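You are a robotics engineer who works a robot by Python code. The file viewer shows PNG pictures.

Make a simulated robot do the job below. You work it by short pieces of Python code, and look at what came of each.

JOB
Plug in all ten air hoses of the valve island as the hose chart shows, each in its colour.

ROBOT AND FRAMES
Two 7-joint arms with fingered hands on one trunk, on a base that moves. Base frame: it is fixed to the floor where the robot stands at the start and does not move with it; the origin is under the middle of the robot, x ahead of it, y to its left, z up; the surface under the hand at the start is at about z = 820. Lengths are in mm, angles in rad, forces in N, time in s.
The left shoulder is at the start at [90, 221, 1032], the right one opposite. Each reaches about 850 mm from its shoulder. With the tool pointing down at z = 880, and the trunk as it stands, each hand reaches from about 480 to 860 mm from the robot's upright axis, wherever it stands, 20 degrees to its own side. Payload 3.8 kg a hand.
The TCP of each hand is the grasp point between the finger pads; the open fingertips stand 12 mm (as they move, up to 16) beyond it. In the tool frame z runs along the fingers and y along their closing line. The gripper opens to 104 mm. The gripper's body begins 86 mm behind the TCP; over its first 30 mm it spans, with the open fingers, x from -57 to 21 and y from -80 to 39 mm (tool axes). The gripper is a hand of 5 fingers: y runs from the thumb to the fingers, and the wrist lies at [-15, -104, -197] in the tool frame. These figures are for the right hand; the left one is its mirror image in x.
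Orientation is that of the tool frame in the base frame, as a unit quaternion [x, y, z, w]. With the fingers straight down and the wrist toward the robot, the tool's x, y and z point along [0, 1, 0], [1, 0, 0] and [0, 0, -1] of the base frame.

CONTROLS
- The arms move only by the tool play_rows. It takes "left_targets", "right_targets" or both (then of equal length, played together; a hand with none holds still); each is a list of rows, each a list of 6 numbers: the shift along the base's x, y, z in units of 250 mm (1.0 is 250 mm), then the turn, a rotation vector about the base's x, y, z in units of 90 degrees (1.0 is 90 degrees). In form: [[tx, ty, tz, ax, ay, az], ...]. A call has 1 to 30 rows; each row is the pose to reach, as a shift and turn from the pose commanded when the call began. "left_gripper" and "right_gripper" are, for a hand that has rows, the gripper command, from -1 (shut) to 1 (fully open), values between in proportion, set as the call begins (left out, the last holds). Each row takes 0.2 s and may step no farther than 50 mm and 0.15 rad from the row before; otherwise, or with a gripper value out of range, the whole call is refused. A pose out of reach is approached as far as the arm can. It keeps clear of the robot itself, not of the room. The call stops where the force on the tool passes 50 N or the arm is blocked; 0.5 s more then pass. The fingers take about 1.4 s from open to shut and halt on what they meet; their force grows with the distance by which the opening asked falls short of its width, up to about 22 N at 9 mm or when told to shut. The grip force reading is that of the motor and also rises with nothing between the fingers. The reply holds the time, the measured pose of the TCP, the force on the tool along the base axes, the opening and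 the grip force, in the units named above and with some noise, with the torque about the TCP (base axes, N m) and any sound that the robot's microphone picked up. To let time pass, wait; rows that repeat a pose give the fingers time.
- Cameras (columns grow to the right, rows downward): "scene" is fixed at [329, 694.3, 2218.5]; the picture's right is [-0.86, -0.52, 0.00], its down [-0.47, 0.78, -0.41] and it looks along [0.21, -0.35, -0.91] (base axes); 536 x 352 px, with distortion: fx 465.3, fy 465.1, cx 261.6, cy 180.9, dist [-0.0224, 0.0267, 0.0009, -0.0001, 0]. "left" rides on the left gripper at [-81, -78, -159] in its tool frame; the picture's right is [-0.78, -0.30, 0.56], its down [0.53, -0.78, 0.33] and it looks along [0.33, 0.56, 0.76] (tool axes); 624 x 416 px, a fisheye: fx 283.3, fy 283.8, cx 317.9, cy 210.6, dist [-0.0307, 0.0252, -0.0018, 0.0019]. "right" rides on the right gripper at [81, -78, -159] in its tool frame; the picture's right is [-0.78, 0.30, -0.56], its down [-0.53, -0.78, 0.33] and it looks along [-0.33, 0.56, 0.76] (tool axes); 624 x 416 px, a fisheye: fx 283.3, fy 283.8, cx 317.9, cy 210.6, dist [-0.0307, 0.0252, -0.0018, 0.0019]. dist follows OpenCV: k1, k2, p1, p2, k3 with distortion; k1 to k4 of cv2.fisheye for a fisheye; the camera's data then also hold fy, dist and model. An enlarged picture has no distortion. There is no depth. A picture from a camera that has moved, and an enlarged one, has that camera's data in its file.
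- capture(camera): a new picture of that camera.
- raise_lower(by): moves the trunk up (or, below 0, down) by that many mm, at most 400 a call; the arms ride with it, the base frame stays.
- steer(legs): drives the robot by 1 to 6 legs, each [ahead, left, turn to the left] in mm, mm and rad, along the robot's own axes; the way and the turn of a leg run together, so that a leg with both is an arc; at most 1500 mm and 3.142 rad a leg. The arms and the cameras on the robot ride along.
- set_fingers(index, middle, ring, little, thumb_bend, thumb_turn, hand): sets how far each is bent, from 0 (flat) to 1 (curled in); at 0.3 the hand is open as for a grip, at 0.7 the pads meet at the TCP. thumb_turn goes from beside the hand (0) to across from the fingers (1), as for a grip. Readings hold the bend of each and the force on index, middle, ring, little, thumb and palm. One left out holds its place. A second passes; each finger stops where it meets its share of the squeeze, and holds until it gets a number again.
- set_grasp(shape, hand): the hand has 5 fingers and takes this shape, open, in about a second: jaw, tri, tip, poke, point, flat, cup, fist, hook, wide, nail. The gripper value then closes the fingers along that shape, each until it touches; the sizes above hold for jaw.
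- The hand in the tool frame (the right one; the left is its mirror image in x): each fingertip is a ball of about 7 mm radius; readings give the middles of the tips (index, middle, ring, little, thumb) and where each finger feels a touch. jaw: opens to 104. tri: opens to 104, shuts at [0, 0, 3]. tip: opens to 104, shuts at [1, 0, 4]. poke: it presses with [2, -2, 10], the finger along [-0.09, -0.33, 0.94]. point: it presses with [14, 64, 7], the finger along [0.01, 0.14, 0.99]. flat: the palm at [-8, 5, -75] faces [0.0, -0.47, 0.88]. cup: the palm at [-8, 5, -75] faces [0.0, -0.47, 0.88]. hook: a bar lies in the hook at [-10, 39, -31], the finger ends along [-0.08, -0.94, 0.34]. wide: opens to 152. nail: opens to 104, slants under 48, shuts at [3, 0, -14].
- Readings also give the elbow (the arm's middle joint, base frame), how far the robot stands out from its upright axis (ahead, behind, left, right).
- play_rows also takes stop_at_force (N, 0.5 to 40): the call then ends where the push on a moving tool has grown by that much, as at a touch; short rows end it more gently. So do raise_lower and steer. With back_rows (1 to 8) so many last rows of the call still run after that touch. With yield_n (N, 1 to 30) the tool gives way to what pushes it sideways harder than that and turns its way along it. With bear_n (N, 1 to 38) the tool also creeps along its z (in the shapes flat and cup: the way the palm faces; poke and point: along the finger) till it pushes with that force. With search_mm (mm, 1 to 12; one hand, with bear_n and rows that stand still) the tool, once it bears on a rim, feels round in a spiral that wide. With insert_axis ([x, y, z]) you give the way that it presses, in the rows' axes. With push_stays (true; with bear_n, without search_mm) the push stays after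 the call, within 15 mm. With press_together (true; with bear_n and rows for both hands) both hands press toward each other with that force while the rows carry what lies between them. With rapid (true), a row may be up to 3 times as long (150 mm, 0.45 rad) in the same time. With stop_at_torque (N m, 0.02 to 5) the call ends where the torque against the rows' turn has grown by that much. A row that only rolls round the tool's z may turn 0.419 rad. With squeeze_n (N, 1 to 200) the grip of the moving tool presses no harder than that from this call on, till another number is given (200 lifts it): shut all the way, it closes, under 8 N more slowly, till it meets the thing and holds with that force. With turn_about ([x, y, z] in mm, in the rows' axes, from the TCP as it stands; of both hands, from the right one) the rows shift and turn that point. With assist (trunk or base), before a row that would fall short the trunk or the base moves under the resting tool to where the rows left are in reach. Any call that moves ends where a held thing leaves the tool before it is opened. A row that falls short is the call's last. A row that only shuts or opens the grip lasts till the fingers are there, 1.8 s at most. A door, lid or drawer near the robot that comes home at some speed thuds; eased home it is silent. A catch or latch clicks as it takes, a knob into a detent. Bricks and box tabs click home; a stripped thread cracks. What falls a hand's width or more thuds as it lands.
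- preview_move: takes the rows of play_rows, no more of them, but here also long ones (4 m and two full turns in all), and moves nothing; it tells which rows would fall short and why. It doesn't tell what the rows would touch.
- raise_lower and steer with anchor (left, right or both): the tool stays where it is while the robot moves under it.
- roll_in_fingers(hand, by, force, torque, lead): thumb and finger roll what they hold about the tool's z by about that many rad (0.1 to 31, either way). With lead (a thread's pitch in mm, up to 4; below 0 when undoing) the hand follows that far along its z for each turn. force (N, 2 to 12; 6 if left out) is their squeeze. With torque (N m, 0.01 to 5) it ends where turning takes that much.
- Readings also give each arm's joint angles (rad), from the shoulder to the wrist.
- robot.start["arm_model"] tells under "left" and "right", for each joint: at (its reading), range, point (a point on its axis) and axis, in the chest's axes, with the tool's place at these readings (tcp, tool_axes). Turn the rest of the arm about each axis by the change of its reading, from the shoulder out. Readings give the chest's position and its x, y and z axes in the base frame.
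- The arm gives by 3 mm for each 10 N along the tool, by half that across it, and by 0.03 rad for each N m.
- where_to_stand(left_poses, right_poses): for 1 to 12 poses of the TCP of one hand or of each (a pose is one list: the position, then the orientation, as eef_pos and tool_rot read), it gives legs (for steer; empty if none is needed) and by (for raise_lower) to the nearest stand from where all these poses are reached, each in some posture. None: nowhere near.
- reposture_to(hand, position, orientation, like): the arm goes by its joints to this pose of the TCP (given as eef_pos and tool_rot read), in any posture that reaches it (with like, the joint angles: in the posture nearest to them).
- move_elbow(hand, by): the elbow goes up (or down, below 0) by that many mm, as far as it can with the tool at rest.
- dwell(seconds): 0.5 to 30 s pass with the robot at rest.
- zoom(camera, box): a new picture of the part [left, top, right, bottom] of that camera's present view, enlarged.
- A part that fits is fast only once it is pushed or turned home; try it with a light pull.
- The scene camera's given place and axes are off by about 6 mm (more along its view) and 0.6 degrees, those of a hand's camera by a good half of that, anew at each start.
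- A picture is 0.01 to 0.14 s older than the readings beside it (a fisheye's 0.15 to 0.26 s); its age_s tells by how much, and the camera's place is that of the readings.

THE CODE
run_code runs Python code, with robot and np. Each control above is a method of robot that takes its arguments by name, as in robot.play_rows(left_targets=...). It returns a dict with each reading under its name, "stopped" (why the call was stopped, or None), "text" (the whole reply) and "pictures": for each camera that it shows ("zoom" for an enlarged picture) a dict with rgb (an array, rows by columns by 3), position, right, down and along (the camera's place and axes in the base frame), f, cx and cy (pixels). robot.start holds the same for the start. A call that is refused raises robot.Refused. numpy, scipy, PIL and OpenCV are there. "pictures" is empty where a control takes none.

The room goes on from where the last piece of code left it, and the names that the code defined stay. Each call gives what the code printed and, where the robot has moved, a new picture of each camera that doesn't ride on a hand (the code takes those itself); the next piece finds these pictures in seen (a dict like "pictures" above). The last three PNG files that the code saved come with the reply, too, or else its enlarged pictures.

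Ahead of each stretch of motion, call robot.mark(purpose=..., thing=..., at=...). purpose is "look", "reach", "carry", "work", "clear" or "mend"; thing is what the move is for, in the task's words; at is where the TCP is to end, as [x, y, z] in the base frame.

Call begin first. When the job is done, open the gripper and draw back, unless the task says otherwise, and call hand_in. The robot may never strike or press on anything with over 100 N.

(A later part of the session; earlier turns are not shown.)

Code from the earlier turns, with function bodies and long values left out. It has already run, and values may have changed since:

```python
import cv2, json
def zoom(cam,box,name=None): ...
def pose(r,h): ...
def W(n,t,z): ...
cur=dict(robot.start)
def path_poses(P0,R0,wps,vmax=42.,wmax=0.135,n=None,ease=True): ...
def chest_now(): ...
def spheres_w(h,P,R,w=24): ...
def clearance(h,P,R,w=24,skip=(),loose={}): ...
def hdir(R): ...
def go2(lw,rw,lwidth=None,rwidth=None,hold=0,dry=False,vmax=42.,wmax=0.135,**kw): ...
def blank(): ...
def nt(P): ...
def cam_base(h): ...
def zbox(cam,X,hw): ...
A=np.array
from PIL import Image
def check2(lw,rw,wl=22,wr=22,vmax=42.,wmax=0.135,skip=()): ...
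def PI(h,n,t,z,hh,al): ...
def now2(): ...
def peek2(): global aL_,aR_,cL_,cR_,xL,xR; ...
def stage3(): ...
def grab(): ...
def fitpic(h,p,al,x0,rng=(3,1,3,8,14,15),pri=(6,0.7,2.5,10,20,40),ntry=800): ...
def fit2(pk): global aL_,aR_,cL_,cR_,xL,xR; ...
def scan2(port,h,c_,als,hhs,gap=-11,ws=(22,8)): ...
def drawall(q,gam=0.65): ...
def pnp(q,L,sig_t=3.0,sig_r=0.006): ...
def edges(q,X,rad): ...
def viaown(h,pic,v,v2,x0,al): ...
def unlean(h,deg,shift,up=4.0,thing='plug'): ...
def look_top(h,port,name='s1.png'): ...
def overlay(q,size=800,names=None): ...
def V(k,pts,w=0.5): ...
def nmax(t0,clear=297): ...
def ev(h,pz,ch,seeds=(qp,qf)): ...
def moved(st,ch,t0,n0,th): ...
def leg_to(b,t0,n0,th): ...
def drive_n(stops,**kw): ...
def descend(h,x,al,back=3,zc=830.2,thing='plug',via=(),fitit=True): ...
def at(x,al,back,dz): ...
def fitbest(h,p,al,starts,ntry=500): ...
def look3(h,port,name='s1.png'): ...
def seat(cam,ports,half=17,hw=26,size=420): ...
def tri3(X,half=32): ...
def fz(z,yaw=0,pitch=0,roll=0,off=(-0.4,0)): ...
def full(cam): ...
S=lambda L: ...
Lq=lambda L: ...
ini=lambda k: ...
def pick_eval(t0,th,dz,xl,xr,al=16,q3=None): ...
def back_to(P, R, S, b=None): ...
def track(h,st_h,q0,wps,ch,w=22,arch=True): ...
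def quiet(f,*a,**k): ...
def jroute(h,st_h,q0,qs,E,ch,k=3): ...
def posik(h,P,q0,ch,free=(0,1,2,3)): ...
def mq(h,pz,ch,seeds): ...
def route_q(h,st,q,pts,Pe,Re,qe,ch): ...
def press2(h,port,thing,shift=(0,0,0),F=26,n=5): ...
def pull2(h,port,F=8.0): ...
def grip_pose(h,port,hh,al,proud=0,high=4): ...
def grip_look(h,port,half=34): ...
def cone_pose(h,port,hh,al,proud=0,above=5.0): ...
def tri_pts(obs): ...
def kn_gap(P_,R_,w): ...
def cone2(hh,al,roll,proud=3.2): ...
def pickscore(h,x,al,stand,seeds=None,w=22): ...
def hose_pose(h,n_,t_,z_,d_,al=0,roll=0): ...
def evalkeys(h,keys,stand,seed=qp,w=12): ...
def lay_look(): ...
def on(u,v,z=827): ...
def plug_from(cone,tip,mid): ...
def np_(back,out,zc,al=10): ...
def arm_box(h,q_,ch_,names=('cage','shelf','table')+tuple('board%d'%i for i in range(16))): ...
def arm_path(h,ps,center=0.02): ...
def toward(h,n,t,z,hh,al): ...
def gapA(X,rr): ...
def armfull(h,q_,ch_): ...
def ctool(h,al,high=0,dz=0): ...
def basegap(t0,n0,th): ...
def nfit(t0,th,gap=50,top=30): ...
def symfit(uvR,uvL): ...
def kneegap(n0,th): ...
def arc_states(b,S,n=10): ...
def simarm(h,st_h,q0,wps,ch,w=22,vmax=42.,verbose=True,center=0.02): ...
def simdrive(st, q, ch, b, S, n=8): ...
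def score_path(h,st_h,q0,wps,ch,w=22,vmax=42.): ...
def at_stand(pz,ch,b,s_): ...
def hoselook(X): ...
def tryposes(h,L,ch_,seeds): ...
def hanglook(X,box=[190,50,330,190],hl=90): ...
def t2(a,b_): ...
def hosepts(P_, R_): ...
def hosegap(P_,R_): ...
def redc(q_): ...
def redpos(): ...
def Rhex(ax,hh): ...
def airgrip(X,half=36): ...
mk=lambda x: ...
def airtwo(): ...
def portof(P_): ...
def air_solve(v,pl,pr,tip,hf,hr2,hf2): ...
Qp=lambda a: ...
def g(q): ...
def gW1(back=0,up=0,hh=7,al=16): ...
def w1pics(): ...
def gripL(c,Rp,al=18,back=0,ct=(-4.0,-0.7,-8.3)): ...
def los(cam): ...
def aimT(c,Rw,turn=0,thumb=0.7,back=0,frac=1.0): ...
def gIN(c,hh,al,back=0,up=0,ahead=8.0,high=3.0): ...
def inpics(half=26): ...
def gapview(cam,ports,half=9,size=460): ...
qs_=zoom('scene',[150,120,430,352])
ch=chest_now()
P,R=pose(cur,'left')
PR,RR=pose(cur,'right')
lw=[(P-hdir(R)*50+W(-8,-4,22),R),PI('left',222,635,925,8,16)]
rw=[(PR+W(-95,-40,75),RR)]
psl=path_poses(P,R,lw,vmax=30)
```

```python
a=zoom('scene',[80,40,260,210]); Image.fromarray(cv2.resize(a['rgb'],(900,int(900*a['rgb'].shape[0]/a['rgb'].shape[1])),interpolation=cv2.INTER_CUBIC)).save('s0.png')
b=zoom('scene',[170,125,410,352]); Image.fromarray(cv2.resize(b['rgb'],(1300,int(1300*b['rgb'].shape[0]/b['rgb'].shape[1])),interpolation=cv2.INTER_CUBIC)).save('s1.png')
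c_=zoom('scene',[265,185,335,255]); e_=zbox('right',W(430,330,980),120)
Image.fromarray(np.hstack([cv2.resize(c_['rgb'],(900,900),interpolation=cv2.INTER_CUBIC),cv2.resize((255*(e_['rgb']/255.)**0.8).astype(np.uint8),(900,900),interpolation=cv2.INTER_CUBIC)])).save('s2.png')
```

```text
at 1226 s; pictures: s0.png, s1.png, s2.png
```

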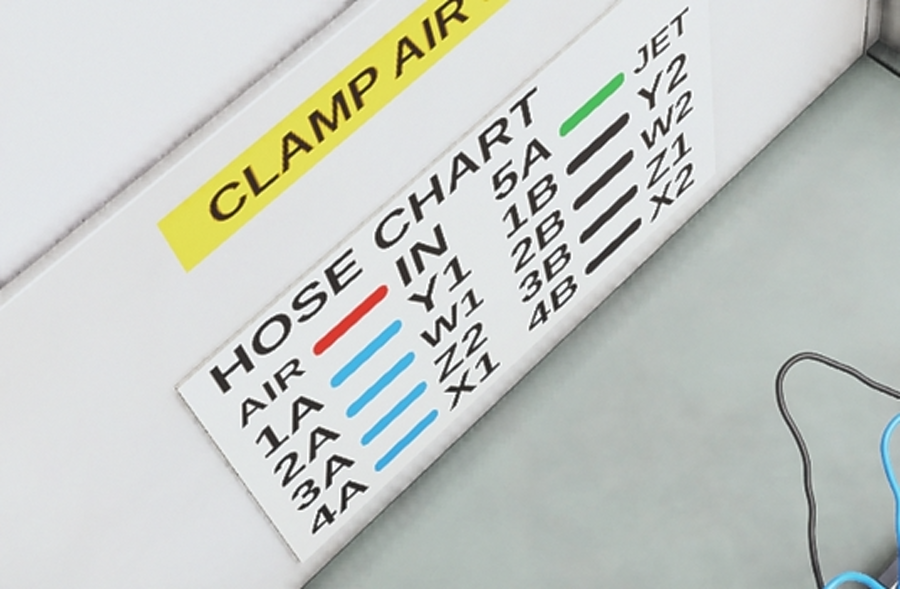

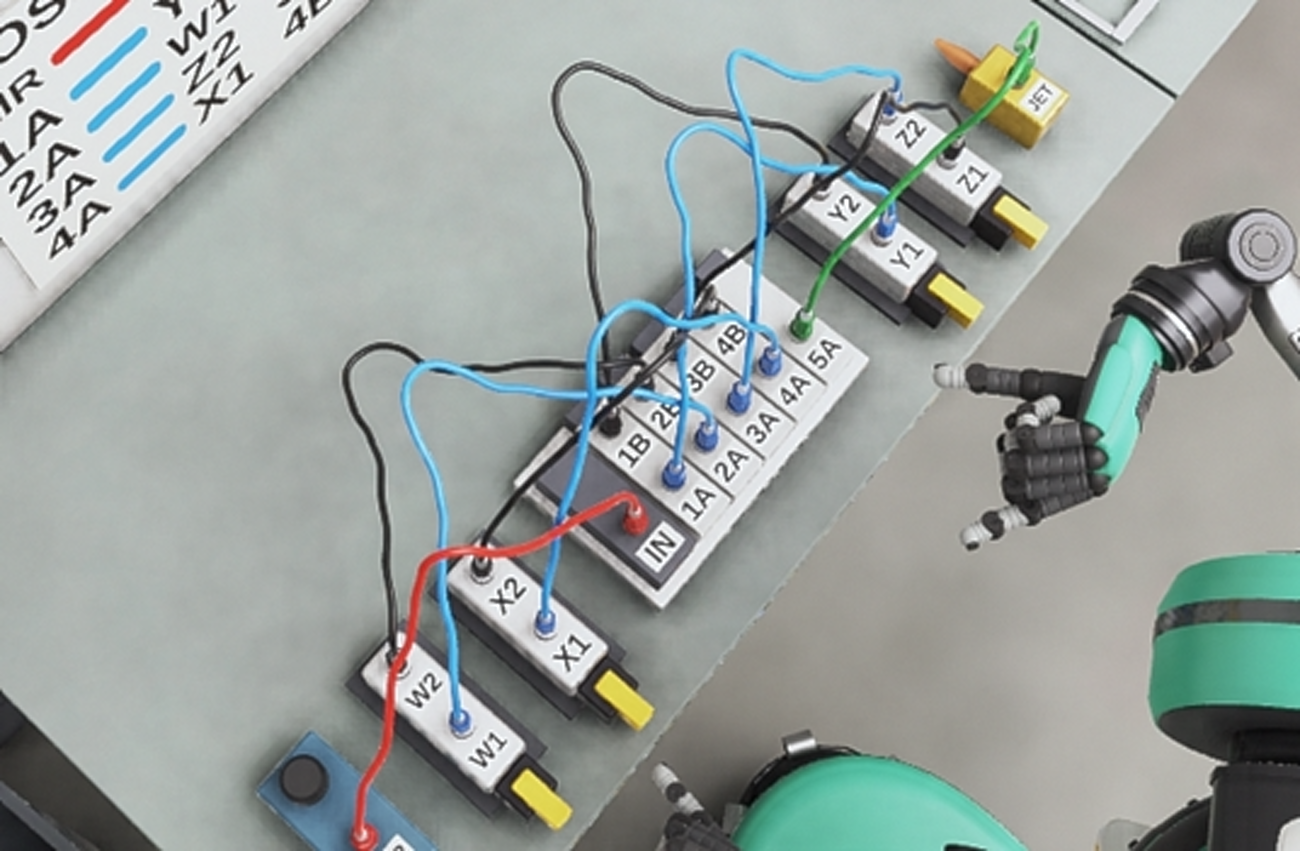

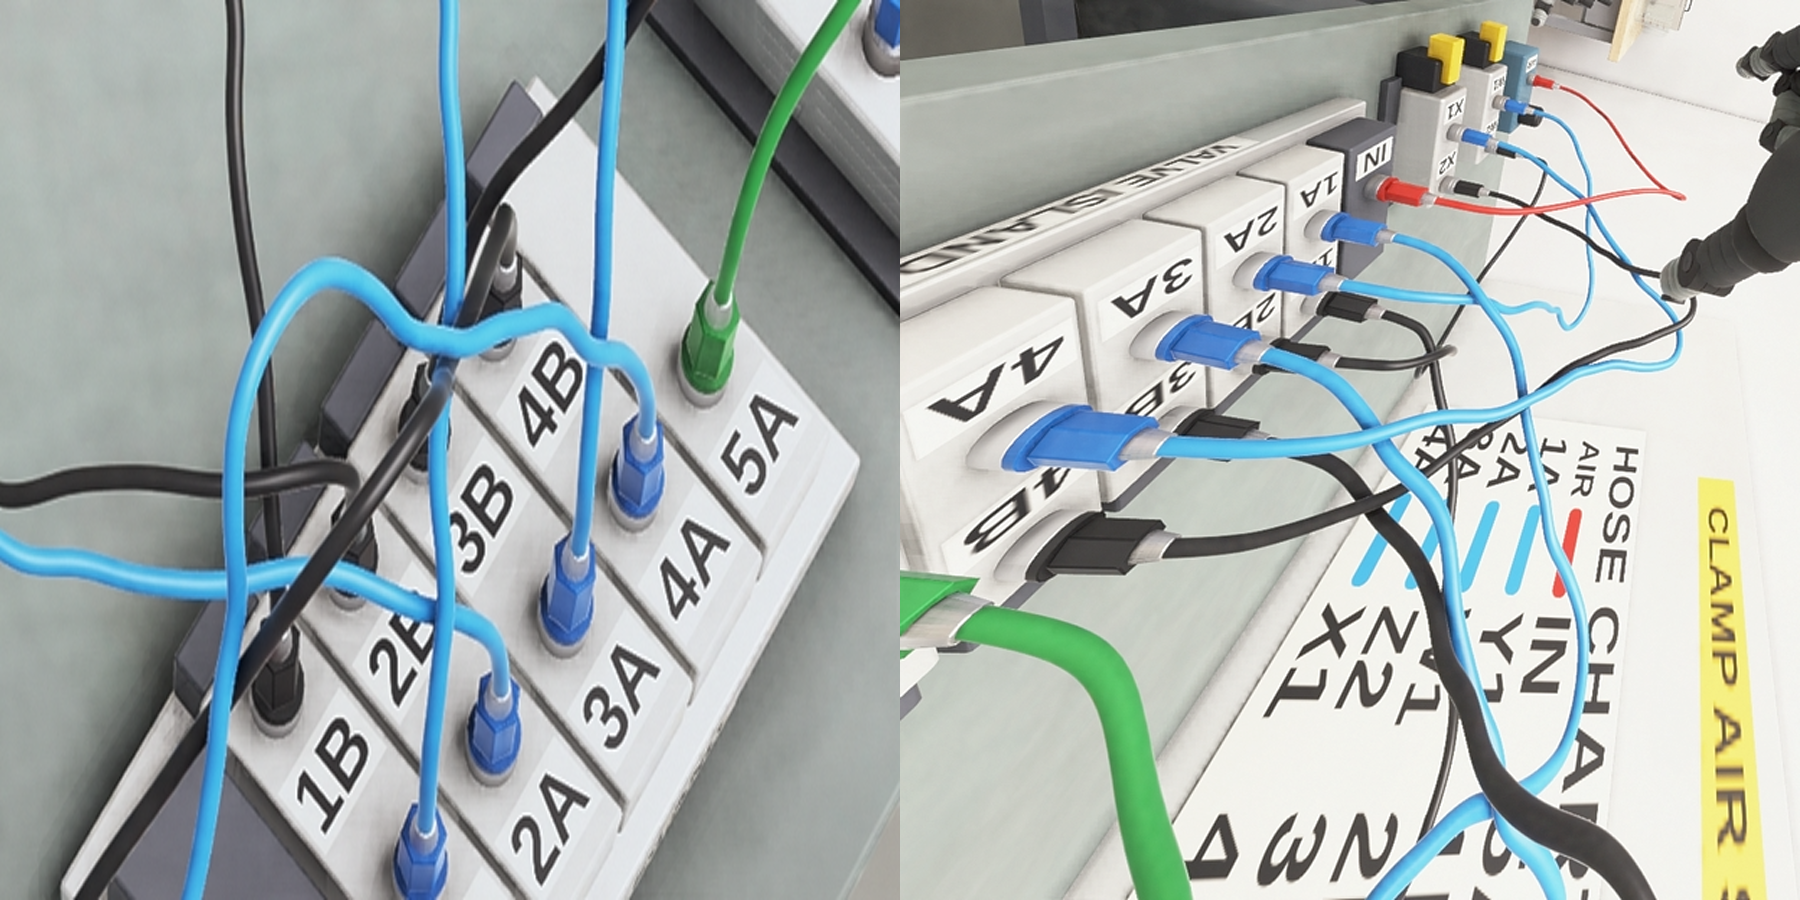

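Request:
hand_in()

```text
Handed in.
```

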